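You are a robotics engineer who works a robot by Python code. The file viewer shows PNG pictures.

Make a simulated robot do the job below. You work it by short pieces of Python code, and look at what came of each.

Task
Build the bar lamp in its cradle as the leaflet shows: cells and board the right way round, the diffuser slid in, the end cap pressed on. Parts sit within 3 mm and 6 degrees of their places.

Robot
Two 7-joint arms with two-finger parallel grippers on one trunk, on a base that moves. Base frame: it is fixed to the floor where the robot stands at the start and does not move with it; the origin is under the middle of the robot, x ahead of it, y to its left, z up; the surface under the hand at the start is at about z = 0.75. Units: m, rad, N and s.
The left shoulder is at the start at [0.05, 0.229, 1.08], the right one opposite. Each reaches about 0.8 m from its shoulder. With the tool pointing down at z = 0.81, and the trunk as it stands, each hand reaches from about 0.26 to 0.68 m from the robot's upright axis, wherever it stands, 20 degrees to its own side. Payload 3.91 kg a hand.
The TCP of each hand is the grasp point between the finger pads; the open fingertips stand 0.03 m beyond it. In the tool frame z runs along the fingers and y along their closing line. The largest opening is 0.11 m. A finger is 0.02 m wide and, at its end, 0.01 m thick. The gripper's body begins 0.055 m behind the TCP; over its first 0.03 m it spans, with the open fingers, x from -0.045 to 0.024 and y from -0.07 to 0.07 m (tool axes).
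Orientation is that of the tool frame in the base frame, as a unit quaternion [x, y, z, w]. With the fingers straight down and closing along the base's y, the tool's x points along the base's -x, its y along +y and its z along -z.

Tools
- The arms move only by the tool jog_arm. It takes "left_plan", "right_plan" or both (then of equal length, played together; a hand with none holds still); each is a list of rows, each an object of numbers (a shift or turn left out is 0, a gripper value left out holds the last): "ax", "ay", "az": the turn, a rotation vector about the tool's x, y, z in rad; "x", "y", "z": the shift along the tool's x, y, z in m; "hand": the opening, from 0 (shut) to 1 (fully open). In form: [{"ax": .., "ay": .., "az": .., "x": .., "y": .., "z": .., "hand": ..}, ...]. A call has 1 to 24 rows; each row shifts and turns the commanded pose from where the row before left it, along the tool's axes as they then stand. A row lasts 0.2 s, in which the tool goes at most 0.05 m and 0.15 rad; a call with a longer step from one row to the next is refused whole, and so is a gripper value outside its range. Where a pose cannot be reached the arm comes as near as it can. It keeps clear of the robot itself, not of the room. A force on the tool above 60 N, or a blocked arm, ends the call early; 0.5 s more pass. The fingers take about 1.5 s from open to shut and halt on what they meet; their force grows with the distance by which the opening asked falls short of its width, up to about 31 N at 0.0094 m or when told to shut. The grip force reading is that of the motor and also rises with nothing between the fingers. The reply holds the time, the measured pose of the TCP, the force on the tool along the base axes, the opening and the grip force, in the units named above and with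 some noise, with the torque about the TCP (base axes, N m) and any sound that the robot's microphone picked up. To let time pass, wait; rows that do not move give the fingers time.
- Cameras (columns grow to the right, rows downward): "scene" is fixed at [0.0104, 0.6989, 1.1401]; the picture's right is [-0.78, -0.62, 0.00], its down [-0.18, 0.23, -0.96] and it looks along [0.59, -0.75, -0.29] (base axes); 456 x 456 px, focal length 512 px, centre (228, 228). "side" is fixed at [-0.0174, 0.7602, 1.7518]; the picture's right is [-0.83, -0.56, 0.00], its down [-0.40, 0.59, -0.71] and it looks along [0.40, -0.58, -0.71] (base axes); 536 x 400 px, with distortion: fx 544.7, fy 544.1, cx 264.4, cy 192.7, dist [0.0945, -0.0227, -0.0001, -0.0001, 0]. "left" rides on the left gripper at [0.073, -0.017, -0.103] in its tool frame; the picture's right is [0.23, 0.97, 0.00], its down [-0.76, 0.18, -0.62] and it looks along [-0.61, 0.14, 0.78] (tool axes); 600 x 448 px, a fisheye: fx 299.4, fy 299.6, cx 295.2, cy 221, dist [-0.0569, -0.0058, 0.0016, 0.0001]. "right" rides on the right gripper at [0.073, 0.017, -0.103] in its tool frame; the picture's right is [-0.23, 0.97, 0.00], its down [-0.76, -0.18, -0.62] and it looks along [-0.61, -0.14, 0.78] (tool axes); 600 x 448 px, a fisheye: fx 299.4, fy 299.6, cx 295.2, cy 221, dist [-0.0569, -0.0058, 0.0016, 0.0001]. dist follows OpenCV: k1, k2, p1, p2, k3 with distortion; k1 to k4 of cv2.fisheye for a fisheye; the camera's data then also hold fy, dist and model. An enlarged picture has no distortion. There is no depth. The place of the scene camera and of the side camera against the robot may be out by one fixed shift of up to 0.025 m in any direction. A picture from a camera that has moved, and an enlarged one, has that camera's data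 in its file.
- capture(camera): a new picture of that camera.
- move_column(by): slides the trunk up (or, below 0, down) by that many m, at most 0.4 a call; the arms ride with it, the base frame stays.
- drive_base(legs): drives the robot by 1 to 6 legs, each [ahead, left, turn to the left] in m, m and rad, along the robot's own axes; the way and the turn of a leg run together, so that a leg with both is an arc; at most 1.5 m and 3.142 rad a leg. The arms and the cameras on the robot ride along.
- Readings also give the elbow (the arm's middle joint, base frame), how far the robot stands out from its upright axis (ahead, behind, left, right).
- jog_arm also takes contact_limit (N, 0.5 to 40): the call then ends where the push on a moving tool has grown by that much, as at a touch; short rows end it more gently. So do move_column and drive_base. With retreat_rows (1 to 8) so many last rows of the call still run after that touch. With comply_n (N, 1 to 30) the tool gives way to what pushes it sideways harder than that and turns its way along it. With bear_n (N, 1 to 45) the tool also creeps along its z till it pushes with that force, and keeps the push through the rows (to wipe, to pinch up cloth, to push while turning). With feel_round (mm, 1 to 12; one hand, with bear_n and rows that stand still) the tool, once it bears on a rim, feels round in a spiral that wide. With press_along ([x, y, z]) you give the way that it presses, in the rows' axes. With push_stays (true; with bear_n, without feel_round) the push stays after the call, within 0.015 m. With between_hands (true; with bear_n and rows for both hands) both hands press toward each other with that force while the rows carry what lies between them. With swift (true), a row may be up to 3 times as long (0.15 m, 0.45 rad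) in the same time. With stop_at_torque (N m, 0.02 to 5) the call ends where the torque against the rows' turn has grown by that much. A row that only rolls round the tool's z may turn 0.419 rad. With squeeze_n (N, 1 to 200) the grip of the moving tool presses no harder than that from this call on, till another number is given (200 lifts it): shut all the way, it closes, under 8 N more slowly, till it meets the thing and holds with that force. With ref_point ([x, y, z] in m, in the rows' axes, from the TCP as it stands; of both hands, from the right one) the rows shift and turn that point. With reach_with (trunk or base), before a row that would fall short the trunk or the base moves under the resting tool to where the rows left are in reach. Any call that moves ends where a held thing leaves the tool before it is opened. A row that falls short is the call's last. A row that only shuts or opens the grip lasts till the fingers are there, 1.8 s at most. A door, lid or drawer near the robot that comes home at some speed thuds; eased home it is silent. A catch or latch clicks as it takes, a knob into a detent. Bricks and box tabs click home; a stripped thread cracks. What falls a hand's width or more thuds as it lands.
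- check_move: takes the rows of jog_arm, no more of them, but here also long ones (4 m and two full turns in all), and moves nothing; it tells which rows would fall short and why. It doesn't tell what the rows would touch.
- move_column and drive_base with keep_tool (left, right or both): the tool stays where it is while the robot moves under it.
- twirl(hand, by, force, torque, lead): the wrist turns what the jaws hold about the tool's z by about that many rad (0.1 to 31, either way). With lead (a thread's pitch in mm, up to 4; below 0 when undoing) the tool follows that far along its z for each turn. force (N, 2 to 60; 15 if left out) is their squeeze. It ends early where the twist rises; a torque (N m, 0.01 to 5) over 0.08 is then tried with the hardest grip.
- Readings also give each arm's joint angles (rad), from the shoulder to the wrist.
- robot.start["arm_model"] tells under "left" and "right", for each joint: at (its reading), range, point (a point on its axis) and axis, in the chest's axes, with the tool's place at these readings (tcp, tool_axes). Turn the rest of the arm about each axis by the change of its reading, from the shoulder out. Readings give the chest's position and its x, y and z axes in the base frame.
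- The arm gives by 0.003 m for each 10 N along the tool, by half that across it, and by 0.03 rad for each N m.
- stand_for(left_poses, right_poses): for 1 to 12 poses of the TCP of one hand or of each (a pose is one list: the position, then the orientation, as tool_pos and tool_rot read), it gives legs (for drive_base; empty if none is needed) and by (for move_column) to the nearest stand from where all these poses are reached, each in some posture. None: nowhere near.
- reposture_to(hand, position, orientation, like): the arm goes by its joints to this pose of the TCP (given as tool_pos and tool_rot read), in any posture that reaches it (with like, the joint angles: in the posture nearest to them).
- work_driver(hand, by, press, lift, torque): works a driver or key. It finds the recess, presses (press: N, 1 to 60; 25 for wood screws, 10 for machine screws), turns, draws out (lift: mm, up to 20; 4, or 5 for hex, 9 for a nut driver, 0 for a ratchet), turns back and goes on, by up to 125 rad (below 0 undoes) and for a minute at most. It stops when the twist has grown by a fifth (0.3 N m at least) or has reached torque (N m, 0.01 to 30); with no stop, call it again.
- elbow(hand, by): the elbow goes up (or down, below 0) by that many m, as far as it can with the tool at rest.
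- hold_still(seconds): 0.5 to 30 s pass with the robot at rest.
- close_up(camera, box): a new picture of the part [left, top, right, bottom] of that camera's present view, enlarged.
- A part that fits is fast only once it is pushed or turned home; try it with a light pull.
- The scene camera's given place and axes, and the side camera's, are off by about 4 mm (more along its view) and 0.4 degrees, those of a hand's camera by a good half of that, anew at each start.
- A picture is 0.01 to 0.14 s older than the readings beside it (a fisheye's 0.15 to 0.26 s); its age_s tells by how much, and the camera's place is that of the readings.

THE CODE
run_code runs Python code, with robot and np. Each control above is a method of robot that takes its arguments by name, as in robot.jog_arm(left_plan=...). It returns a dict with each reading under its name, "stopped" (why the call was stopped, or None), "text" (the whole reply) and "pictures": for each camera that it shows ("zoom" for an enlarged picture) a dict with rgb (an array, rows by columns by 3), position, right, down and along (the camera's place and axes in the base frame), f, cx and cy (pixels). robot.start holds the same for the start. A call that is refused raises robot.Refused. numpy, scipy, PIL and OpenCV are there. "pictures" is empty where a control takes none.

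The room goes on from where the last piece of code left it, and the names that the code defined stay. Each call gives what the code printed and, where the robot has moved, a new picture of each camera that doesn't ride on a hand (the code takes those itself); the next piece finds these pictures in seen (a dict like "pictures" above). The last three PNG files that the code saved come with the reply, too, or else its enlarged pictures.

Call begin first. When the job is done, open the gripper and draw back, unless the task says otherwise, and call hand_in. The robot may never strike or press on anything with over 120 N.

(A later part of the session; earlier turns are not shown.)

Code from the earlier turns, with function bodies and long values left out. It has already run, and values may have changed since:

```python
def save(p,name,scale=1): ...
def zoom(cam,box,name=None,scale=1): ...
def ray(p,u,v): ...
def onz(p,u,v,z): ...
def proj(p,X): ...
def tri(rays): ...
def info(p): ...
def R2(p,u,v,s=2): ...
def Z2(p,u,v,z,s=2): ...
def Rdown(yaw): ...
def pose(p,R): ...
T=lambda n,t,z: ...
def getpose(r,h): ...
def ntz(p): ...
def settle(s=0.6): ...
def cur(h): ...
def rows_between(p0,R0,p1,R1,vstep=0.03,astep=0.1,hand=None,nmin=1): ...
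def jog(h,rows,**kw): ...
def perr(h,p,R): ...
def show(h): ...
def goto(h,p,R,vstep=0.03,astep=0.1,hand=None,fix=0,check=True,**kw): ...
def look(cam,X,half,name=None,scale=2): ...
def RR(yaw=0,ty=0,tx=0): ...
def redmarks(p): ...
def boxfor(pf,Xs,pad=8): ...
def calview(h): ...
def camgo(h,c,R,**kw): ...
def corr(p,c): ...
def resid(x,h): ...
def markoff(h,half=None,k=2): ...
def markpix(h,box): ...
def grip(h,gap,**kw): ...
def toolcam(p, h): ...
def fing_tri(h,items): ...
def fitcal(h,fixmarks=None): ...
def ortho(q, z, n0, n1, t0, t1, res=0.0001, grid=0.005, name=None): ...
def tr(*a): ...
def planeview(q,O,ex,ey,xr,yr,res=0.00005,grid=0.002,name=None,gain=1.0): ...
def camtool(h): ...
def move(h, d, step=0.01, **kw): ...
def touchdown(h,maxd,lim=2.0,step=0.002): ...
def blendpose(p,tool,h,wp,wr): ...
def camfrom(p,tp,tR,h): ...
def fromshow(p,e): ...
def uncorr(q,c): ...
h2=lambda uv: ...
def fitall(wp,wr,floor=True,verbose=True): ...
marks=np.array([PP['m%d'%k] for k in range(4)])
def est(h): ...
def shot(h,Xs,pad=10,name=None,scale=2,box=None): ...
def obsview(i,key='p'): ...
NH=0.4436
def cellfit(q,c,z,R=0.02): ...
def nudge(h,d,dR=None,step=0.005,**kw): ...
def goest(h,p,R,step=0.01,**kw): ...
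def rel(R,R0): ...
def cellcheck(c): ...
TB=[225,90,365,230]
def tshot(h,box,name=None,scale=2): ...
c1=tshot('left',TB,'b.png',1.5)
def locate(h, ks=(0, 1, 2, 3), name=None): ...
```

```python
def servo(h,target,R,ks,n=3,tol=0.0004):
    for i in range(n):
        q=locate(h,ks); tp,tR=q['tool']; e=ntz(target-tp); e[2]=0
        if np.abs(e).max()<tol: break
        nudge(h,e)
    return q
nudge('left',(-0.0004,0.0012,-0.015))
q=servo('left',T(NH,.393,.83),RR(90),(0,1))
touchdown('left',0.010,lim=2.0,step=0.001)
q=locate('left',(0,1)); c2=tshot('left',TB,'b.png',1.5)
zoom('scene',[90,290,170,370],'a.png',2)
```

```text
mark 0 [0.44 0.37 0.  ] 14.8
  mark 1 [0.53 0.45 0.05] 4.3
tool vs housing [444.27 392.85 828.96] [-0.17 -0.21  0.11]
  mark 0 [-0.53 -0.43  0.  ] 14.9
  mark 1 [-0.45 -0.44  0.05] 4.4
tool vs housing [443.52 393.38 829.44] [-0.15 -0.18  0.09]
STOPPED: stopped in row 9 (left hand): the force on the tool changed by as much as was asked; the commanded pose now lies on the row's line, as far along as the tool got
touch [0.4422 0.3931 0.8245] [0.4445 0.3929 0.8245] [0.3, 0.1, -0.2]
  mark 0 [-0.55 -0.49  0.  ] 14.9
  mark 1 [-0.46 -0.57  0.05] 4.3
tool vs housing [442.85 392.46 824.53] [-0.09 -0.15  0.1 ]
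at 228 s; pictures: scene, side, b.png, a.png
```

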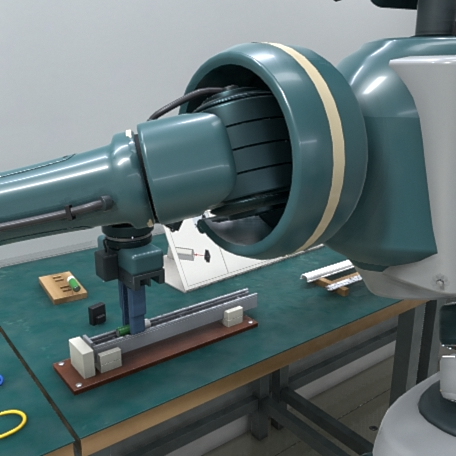

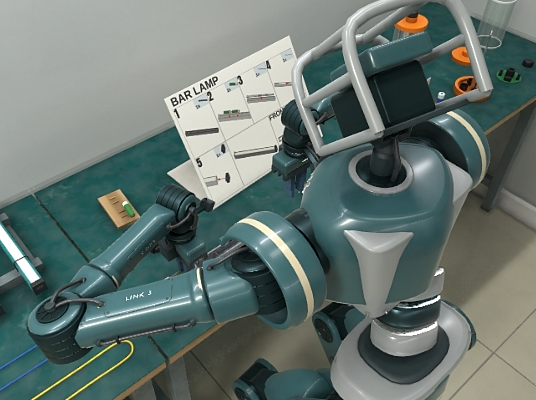

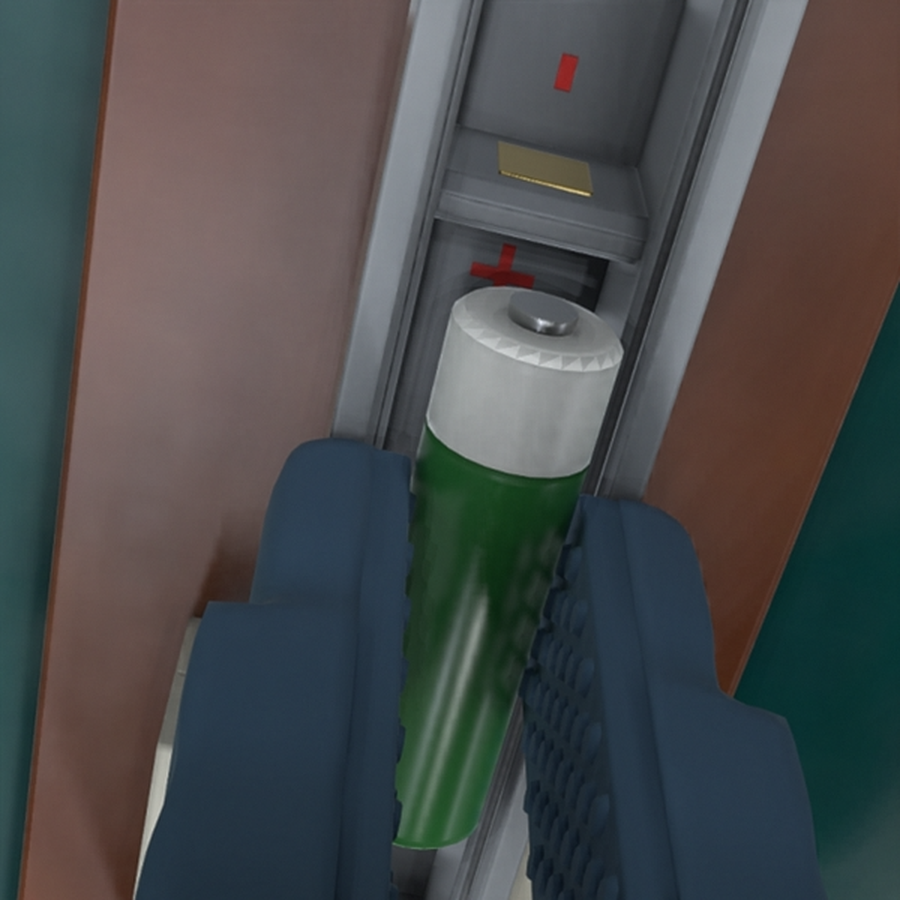

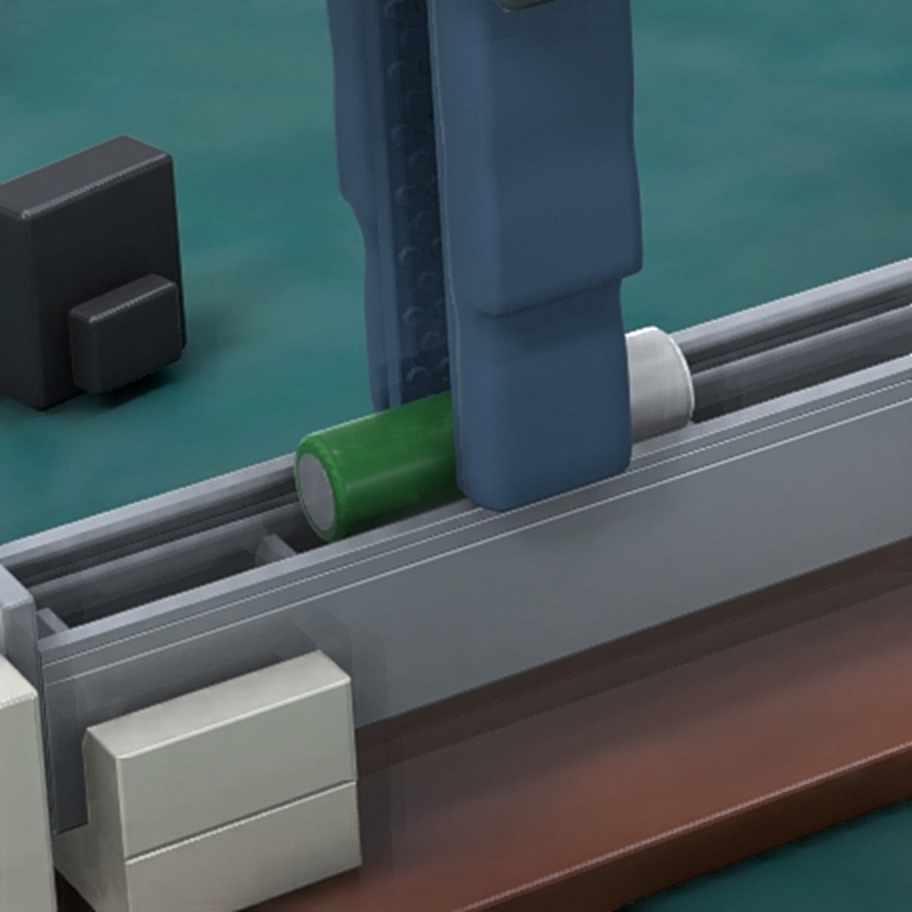

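```python
nudge('left',(0.0006,0.0004,0.0003)); q=locate('left',(0,1))
r=grip('left',0.020); print(r['text']); settle()
move('left',(0,0,0.04),step=0.01); settle()
q=shot('left',[T(.425,.33,.78),T(.462,.43,.79)],10,'a.png',1.5)
```

```text
mark 0 [-0.66  0.39  0.  ] 14.8
  mark 1 [-0.58  0.41  0.05] 4.3
tool vs housing [443.26 393.23 824.2 ] [-0.15 -0.18  0.13]
time_s: 229.9
left_tool_pos: [0.5288, 0.2676, 0.8244]
left_tool_rot: [-0.612, 0.791, -0.002, 0.0]
left_wrist_force: [0.1, -0.5, -0.2]
left_mean force: [-0.22, -0.18, -0.27]
left_wrist_torque: [0.0, 0.01, 0.04]
left_finger_gap: 0.0201
left_gripper_force: 0.0
left_joint angles: [1.187, 1.051, -1.408, 2.314, -1.829, 1.567, -0.325]
left_elbow: [0.4882, 0.5695, 1.0212]
right_tool_pos: [0.4388, -0.0283, 0.8812]
right_tool_rot: [0.128, 0.992, 0.001, 0.0]
right_wrist_force: [-0.4, -0.1, 0.5]
right_mean force: [0.02, -0.12, -0.34]
right_wrist_torque: [0.0, 0.0, -0.01]
right_finger_gap: 0.0206
right_gripper_force: 0.0
right_joint angles: [1.403, 0.641, -1.44, 2.278, -1.653, 1.679, -1.517]
right_elbow: [0.3578, -0.3174, 1.0406]
left joints allow a turn about the tool's z of: [2.618, -3.316]
trunk travel left (down, up): [-0.301, 0.202]
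robot x, y, heading: [0.1628, 0.1462, -0.25]
stands out: [0.38, 0.295, 0.549, 0.46]
chest position: [0.1618, 0.1478, 1.0799]
chest axes: [[0.9676, -0.2525, 0.0], [0.2525, 0.9676, 0.0], [0.0, 0.0, 1.0]]
at 233 s; pictures: scene, side, a.png
```

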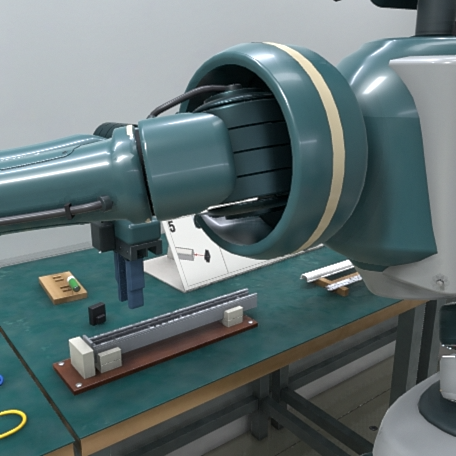

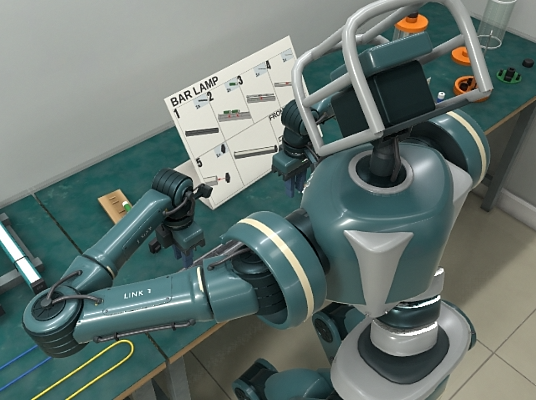

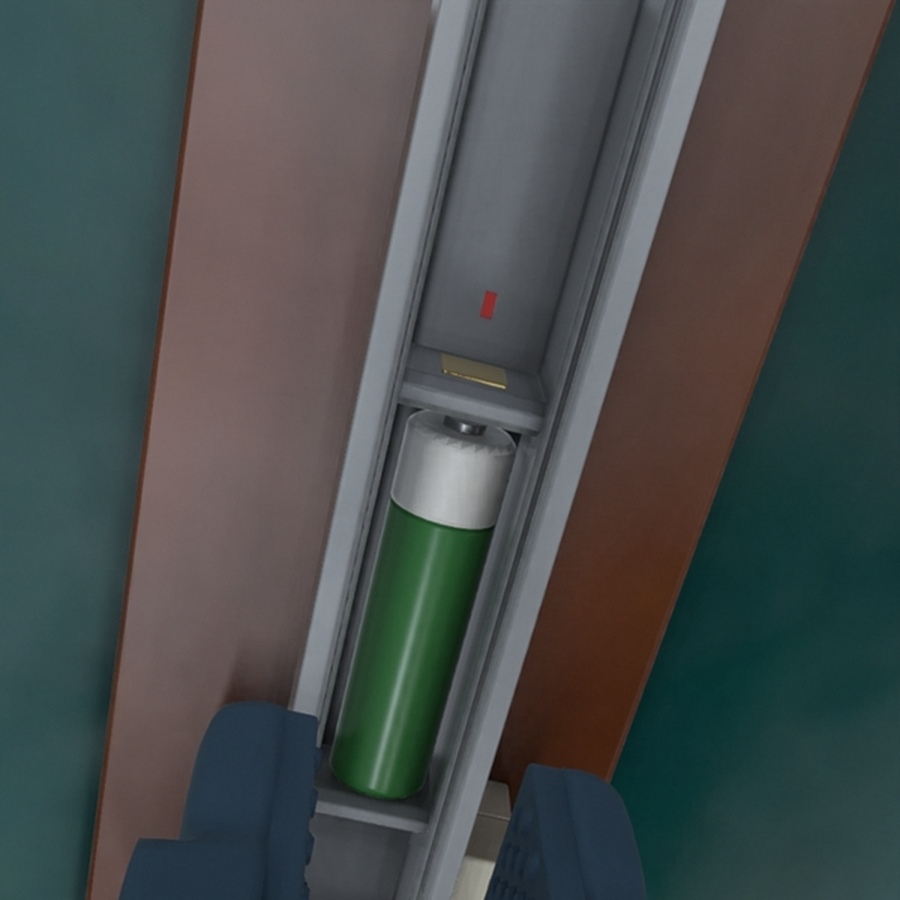

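```python
goto('left',T(.55,.41,.89),RR(100))
goto('left',T(.7128,.3795,.88),RR(171.3)); show('left')
goest('left',T(.7128,.3795,.825),RR(171.3),step=0.02)
q=cellcheck((.7128,.3795))
```

```text
left ntz [0.712  0.3793 0.8799] rot vs down [  0.16  -0.2  170.8 ] gap 0.0201 gf 0.0 F [ 0.  -0.9  0. ] q [1.424, 0.45, -1.316, 1.073, -1.775, 1.676, 0.436]
tool [0.7127 0.3796 0.8263] [  0.41   0.17 171.42] cell yaw -7.63 cell t - tool t 0.5 w 0.014
at 240 s; pictures: scene, side, b.png, a.png
```

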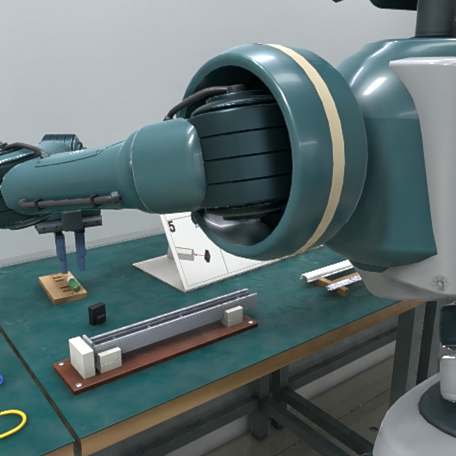

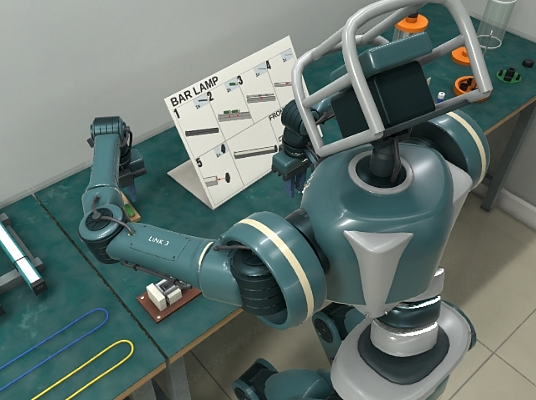

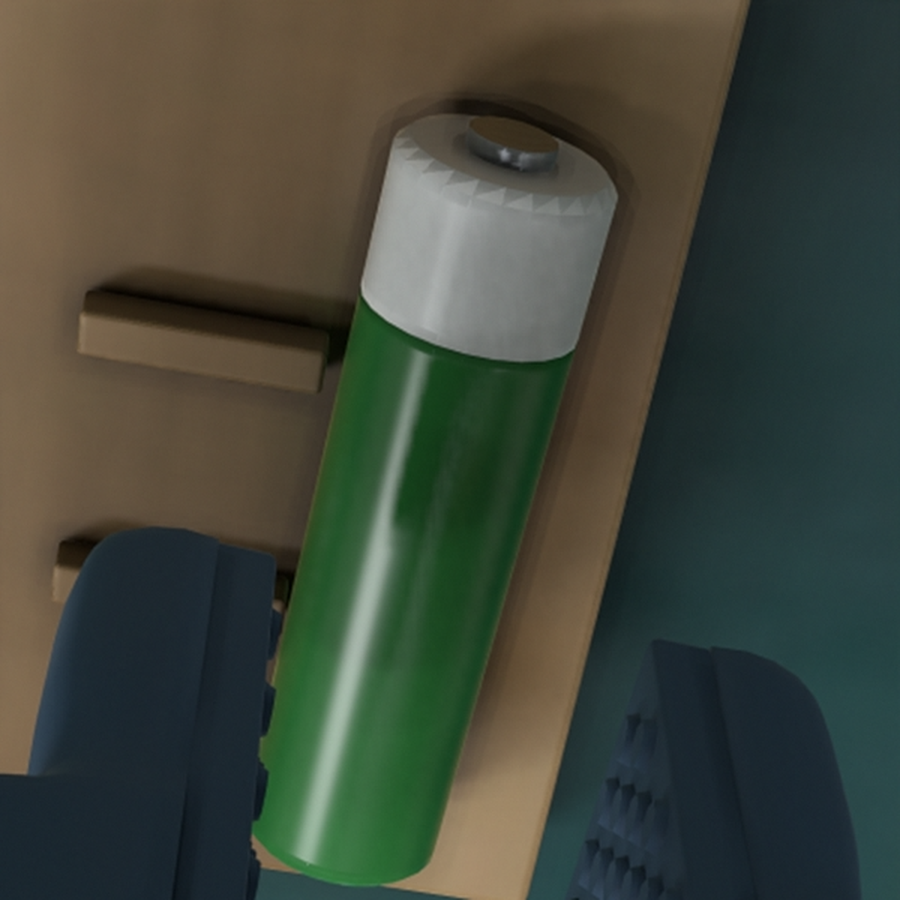

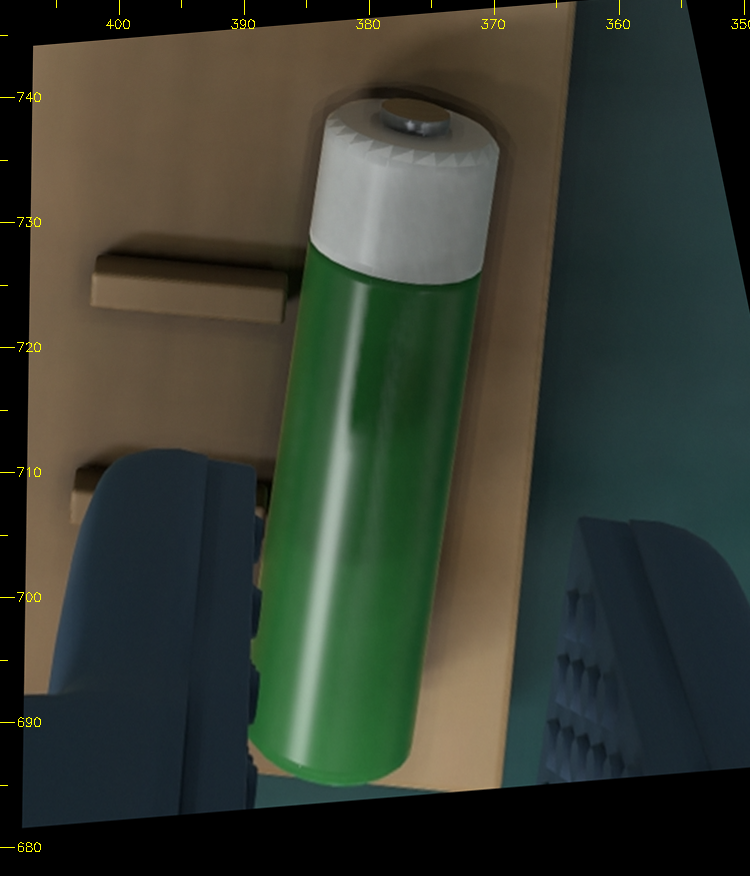

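```python
nudge('left',(0.001,0.0004,-0.016),dR=(-0.3,-0.1,0.3))
q=cellcheck((.7128,.3795))
a,w=cellfit(q,(.7128,.3795),0.7692); tp=ntz(q['tool'][0]); e=np.polyval(a,tp[0])-tp[1]
assert abs(e)<0.002
nudge('left',(0,e,-0.002))
touchdown('left',0.016,lim=2.0,step=0.001)
z=est('left')[0][2]; assert 0.7935<z<0.7975,z
nudge('left',(0,0,0.001))
grip('left',0,squeeze_n=12); settle(); settle(); show('left')
move('left',(0,0,0.01),step=0.003); move('left',(0,0,0.06),step=0.02); settle(); show('left')
c1=tshot('left',TB,'b.png',1.5)
```

```text
tool [0.7151 0.3795 0.8088] [ -0.34   0.65 171.87] cell yaw -8.14 cell t - tool t 0.01 w 0.0134
STOPPED: stopped in row 15 (left hand): the force on the tool changed by as much as was asked; the commanded pose now lies on the row's line, as far along as the tool got
touch [0.7132 0.3786 0.7943] [0.7128 0.3785 0.7964] [-0.2, 0.2, 0.8]
left ntz [0.7135 0.3791 0.7945] rot vs down [  0.43   0.2  172.08] gap 0.0134 gf 9.5 F [-0.  -0.7  0.4] q [1.299, 0.428, -1.356, 1.011, -1.827, 1.517, 0.421]
left ntz [0.7125 0.3791 0.8664] rot vs down [  0.29   0.29 172.1 ] gap 0.0134 gf 8.6 F [-0.   0.8 -0.6] q [1.405, 0.454, -1.323, 1.073, -1.784, 1.644, 0.452]
at 254 s; pictures: scene, side, a.png, b.png
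```

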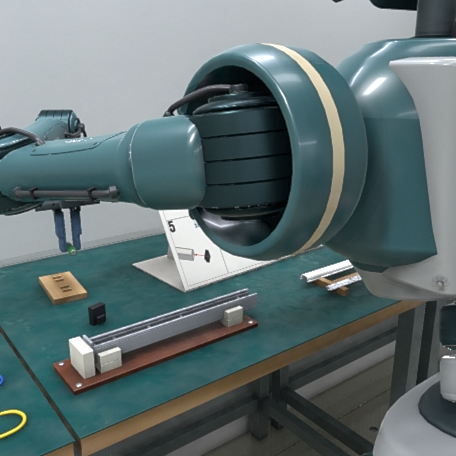

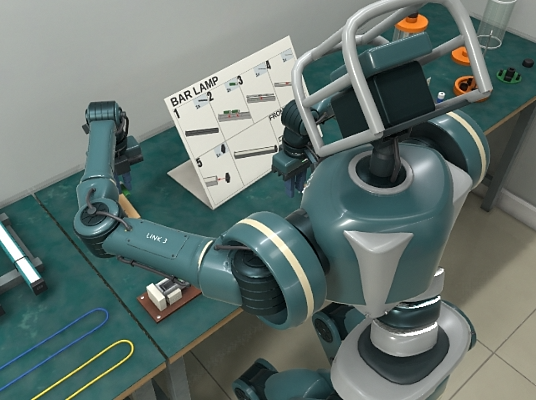

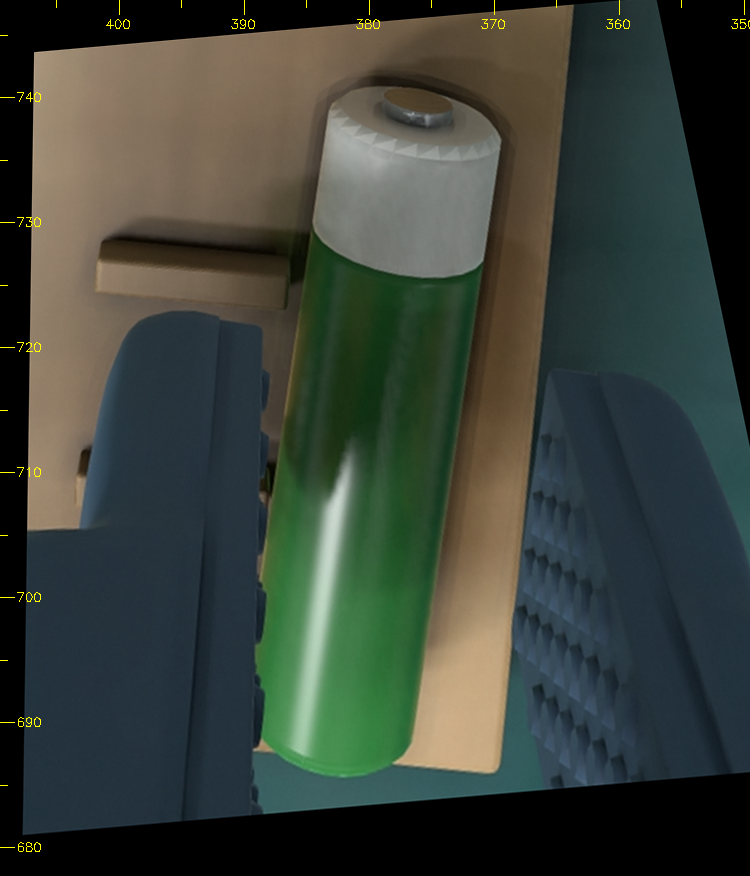

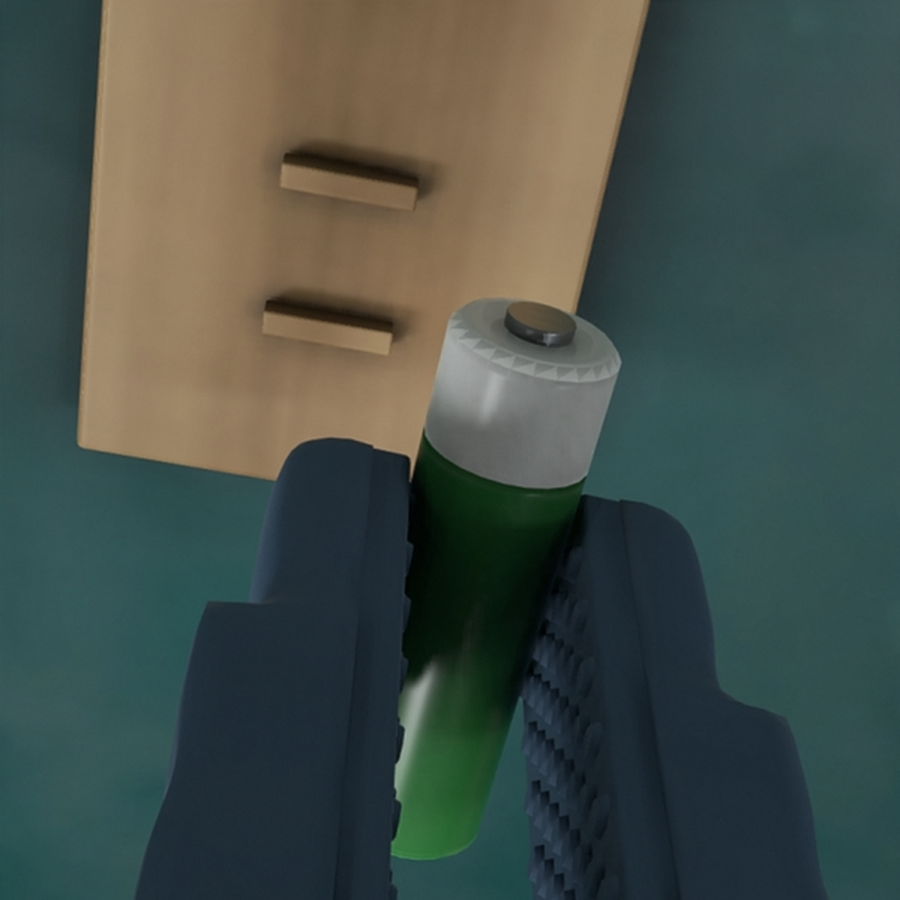

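```python
print('nub',Z2(c1,541,317,0.0268,1.5)*1e3,'far top',Z2(c1,428,860,0.0268-0.0066,1.5)*1e3)
goto('left',T(.58,.39,.88),RR(120),vstep=0.02,astep=0.08)
goto('left',T(NH,.3365,.88),RR(90),vstep=0.02,astep=0.08); show('left')
goest('left',T(NH,.3365,.845),RR(90))
q=locate('left',(0,))
goest('left',T(NH,.3365,.834),RR(90))
q=servo('left',T(NH,.3367,.83),RR(90),(0,))
c2=tshot('left',TB,'b.png',1.5)
```

```text
nub [25.0077 -0.249  26.8   ] far top [-24.5682   2.1128  20.2   ]
left ntz [0.4417 0.336  0.8784] rot vs down [ 0.04 -0.32 90.  ] gap 0.0133 gf 11.8 F [-0.  -0.3 -0.1] q [1.314, 0.824, -1.337, 2.304, -1.67, 1.724, -0.12]
  mark 0 [-0.31 -0.83  0.  ] 12.7
tool vs housing [443.65 336.86 846.03] [-0.42  0.01 -0.01]
  mark 0 [-0.08 -0.56  0.  ] 12.5
tool vs housing [443.51 335.2  833.55] [ 0.05 -0.23  0.  ]
  mark 0 [ 0.19 -0.03  0.  ] 12.6
tool vs housing [443.33 336.86 833.09] [-0.01 -0.19 -0.04]
at 265 s; pictures: scene, side, b.png
```

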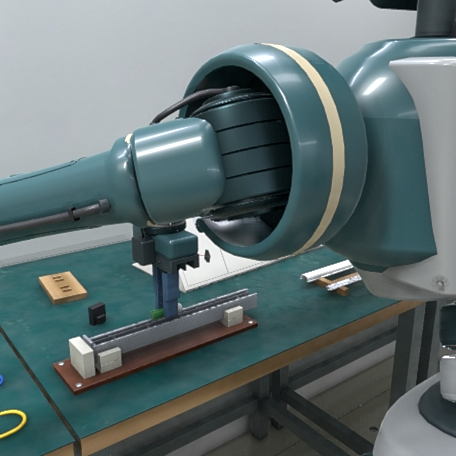

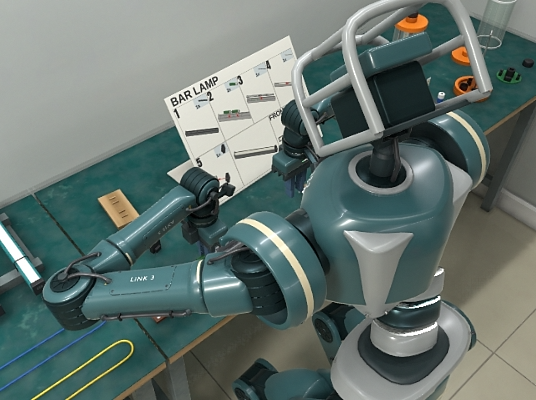

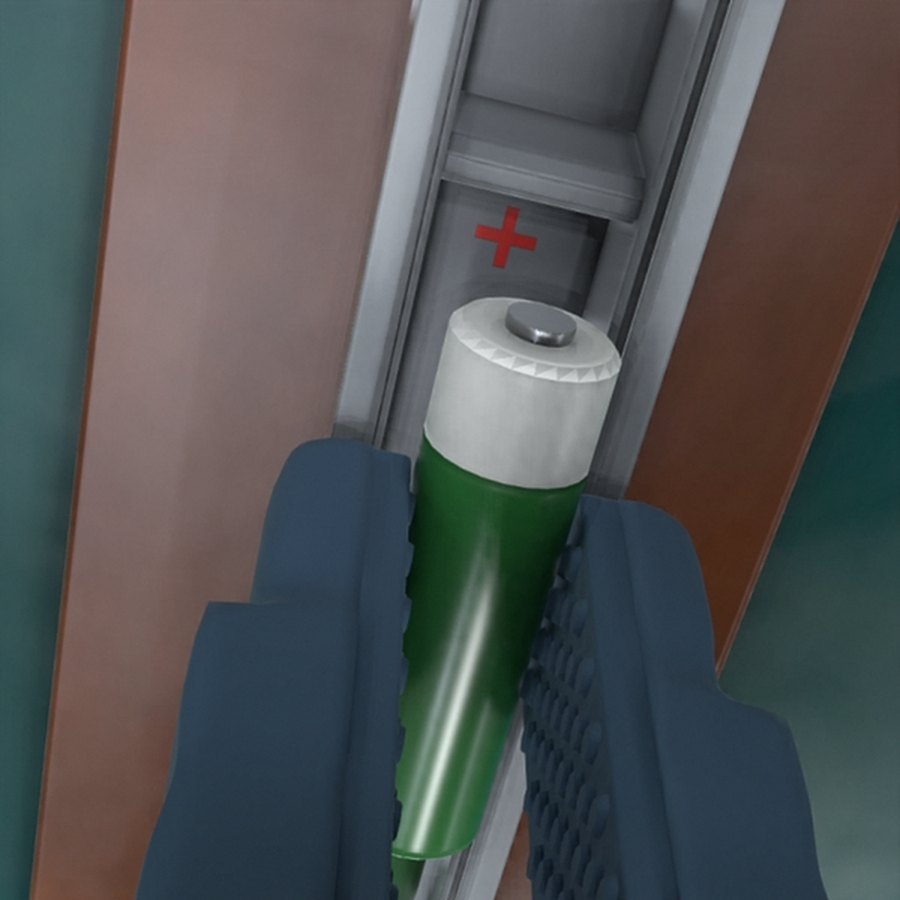

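```python
touchdown('left',0.013,lim=2.0,step=0.001)
q=shot('left',None,box=TB,name='b.png',scale=1.5)
print((ntz(q['tool'][0])*1e3).round(2))
save(np.vstack([ortho(q,z,.426,.462,.29,.35,res=0.00006,grid=0.0025) for z in (0.7942,0.7873)]),'a.png')
```

```text
STOPPED: stopped in row 12 (left hand): the force on the tool changed by as much as was asked; the commanded pose now lies on the row's line, as far along as the tool got
touch [0.4437 0.3372 0.8258] [0.4441 0.337  0.8231] [0.3, 0.1, 1.0]
[443.93 337.13 824.45]
at 268 s; pictures: scene, side, b.png, a.png
```

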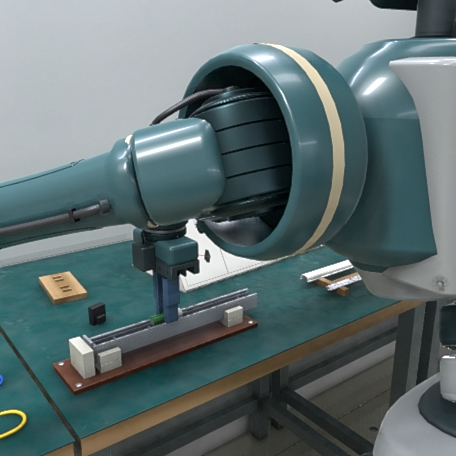

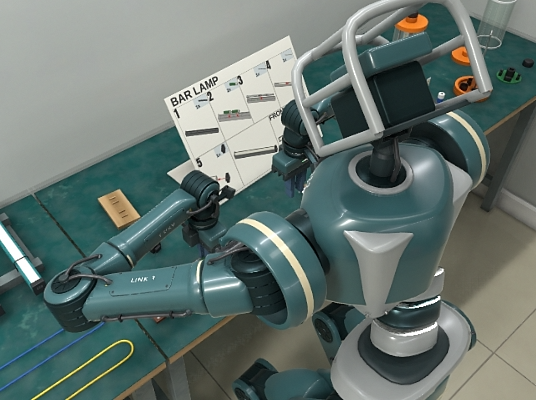

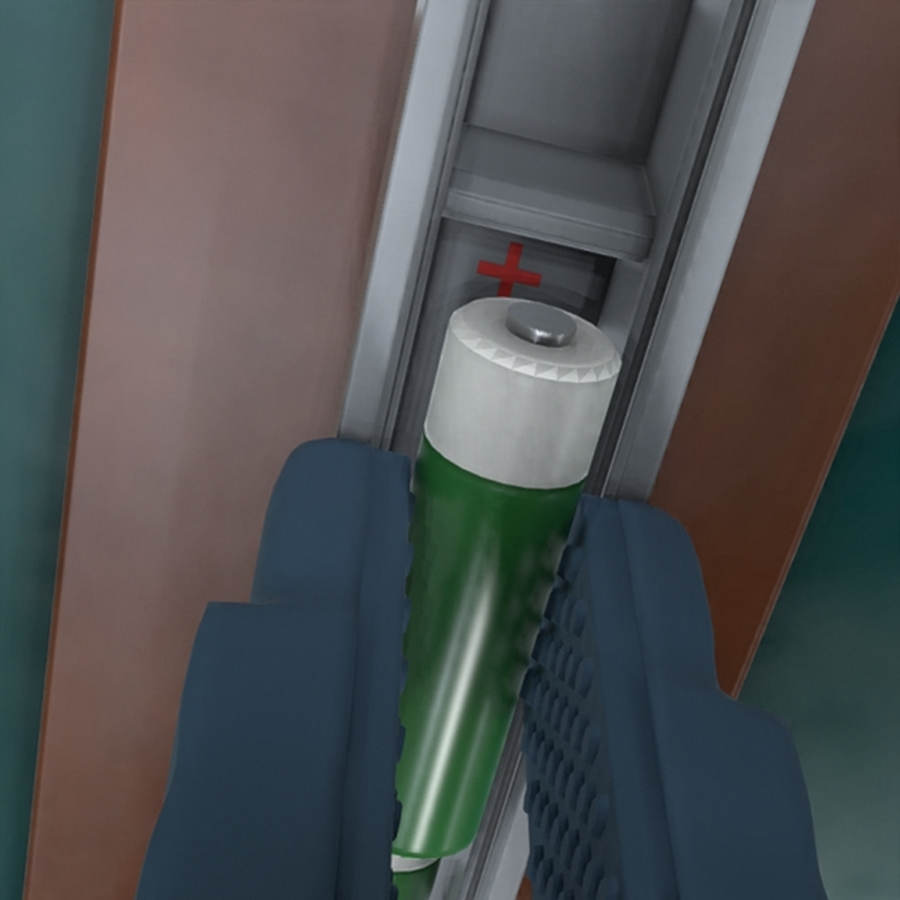

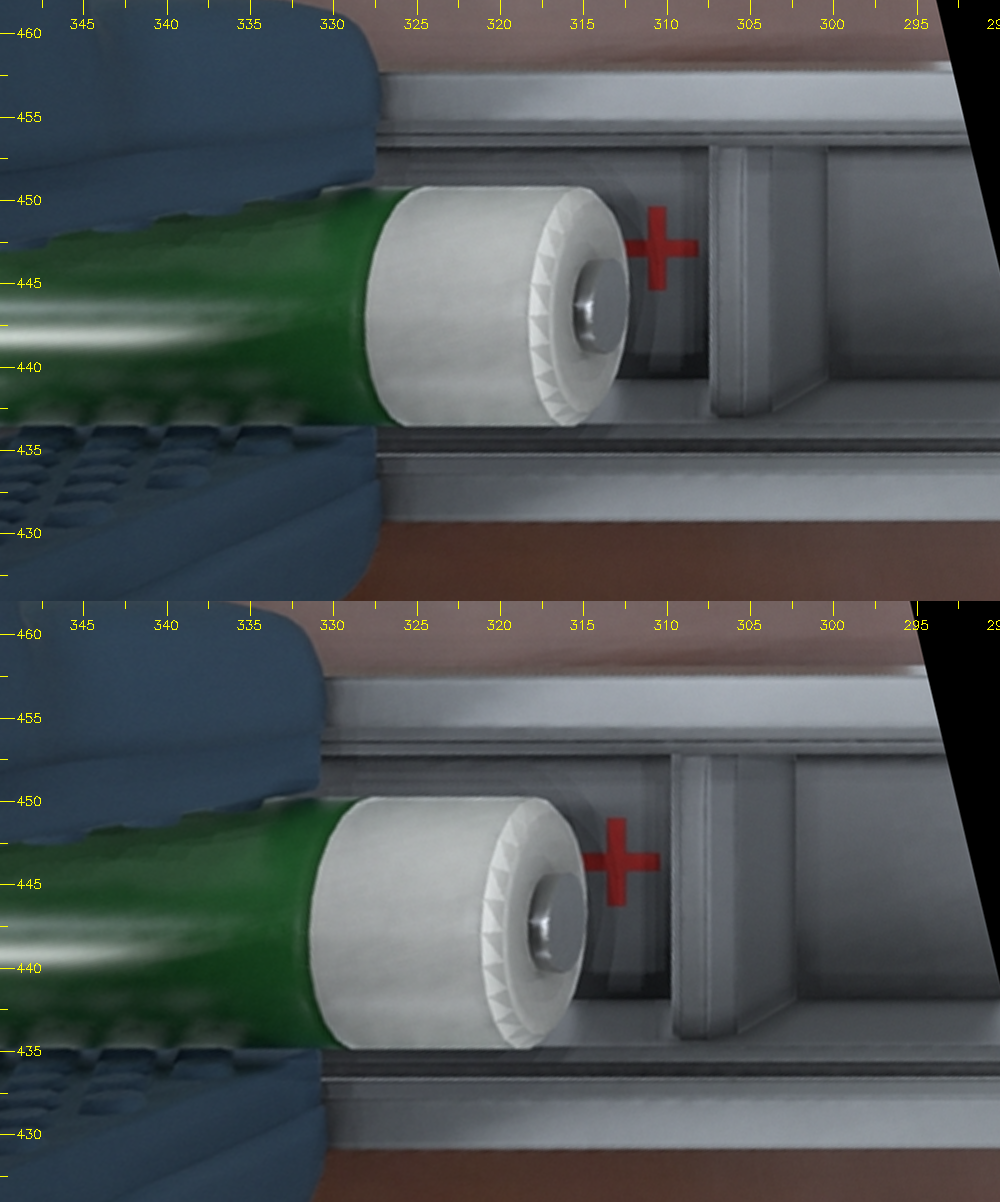

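```python
nudge('left',(0.0002,-0.0006,0.0003))
r=grip('left',0.020); settle()
move('left',(0,0,0.04),step=0.01); settle()
camgo('left',T(NH,.364,.99),RR(0,10))
q=shot('left',[T(.425,.30,.78),T(.462,.43,.79)],10,'b.png',1.5)
ortho(q,0.7790,.420,.468,.30,.43,res=0.0001,name='a.png')
```

```text
at 278 s; pictures: scene, side, b.png, a.png
```

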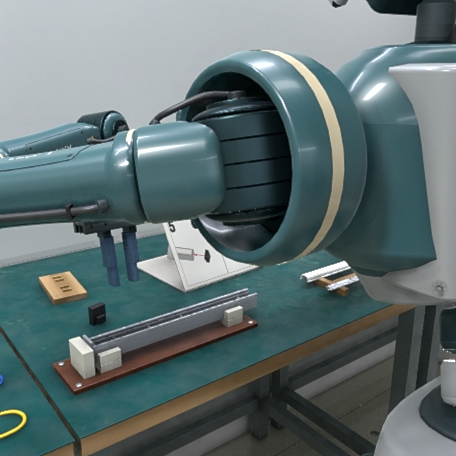

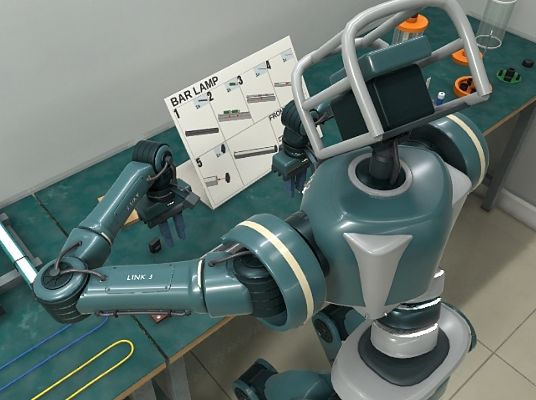

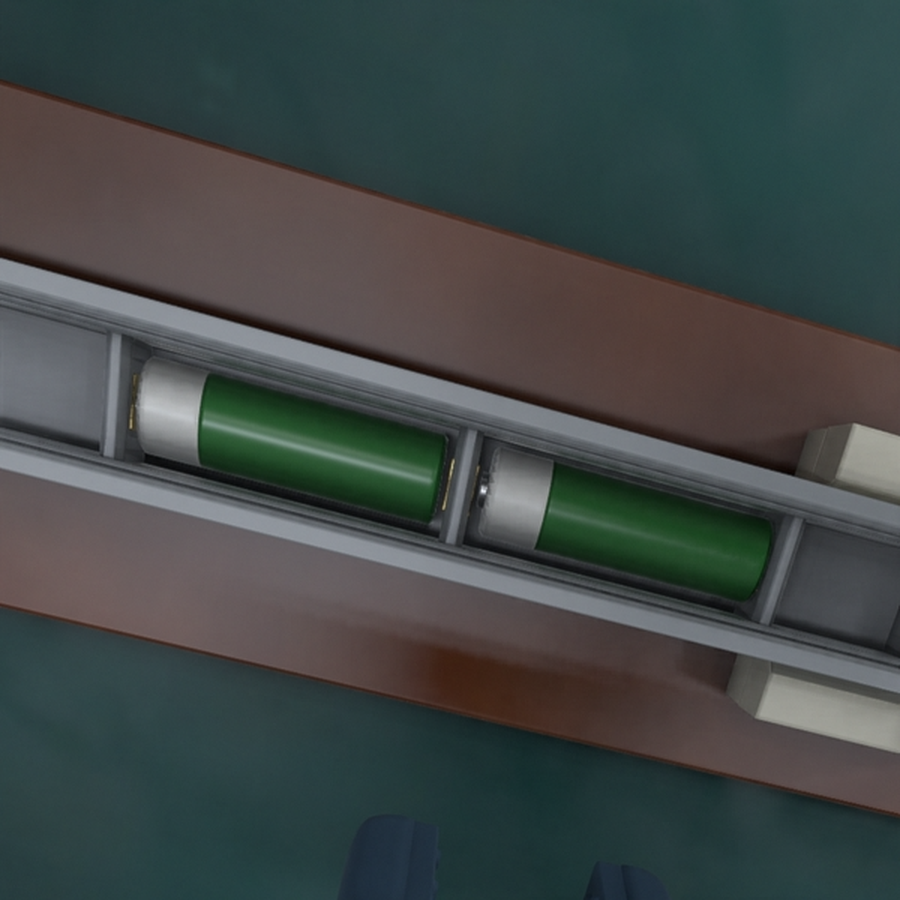

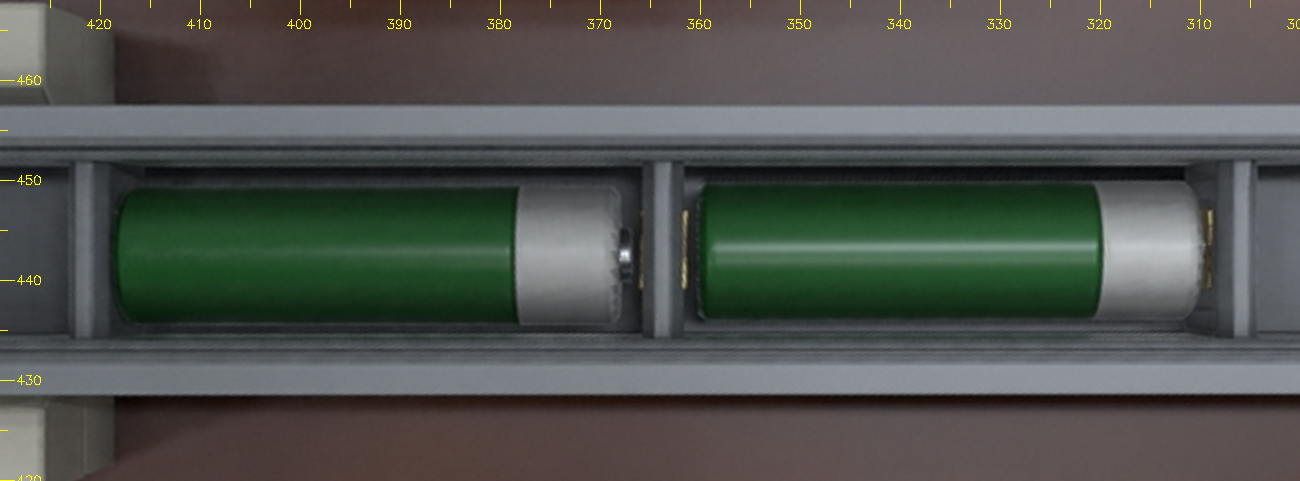

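```python
goto('left',T(.56,.50,.93),RR(20))
grip('right',0.06)
BV=[]
for c,R in [((.44,-.02,1.0),RR(0,10)),((.44,-.13,1.0),RR(0,10)),((.44,-.24,1.0),RR(0,10))]:
    camgo('right',T(*c),R); show('right')
    t=c[1]
    BV.append(dict(c=shot('right',[T(.40,t-.055,.77),T(.49,t+.055,.77),T(.40,t+.055,.77),T(.49,t-.055,.77)],4),
       e0=shot('right',[T(.40,.025,.77),T(.49,-.03,.77),T(.40,-.03,.77),T(.49,.025,.77)],4),
       e1=shot('right',[T(.40,-.29,.77),T(.49,-.23,.77),T(.40,-.23,.77),T(.49,-.29,.77)],4)))
ortho(BV[0]['c'],0.766,.395,.495,-.075,.035,name='a.png')
ortho(BV[1]['c'],0.766,.395,.495,-.185,-.075,name='b.png')
ortho(BV[2]['c'],0.766,.395,.495,-.295,-.185,name='c.png')
```

```text
right ntz [ 0.4934 -0.0365  0.8855] rot vs down [ 0.01  9.72 -0.06] gap 0.0603 gf 0.0 F [ 0.5 -0.5 -0.9] q [1.395, 0.958, -1.367, 2.033, -1.485, 1.751, -2.058]
right ntz [ 0.4932 -0.1467  0.8867] rot vs down [ 0.02 10.53 -0.06] gap 0.0603 gf 0.1 F [ 0.2 -0.3  0.1] q [1.361, 1.229, -1.33, 1.965, -1.496, 1.773, -2.398]
right ntz [ 0.4937 -0.2583  0.885 ] rot vs down [-0.28 10.14 -0.09] gap 0.0603 gf 0.0 F [-0.5  0.2 -0.1] q [1.328, 1.398, -1.302, 1.777, -1.543, 1.772, -2.759]
at 289 s; pictures: scene, side, a.png, b.png, c.png
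```

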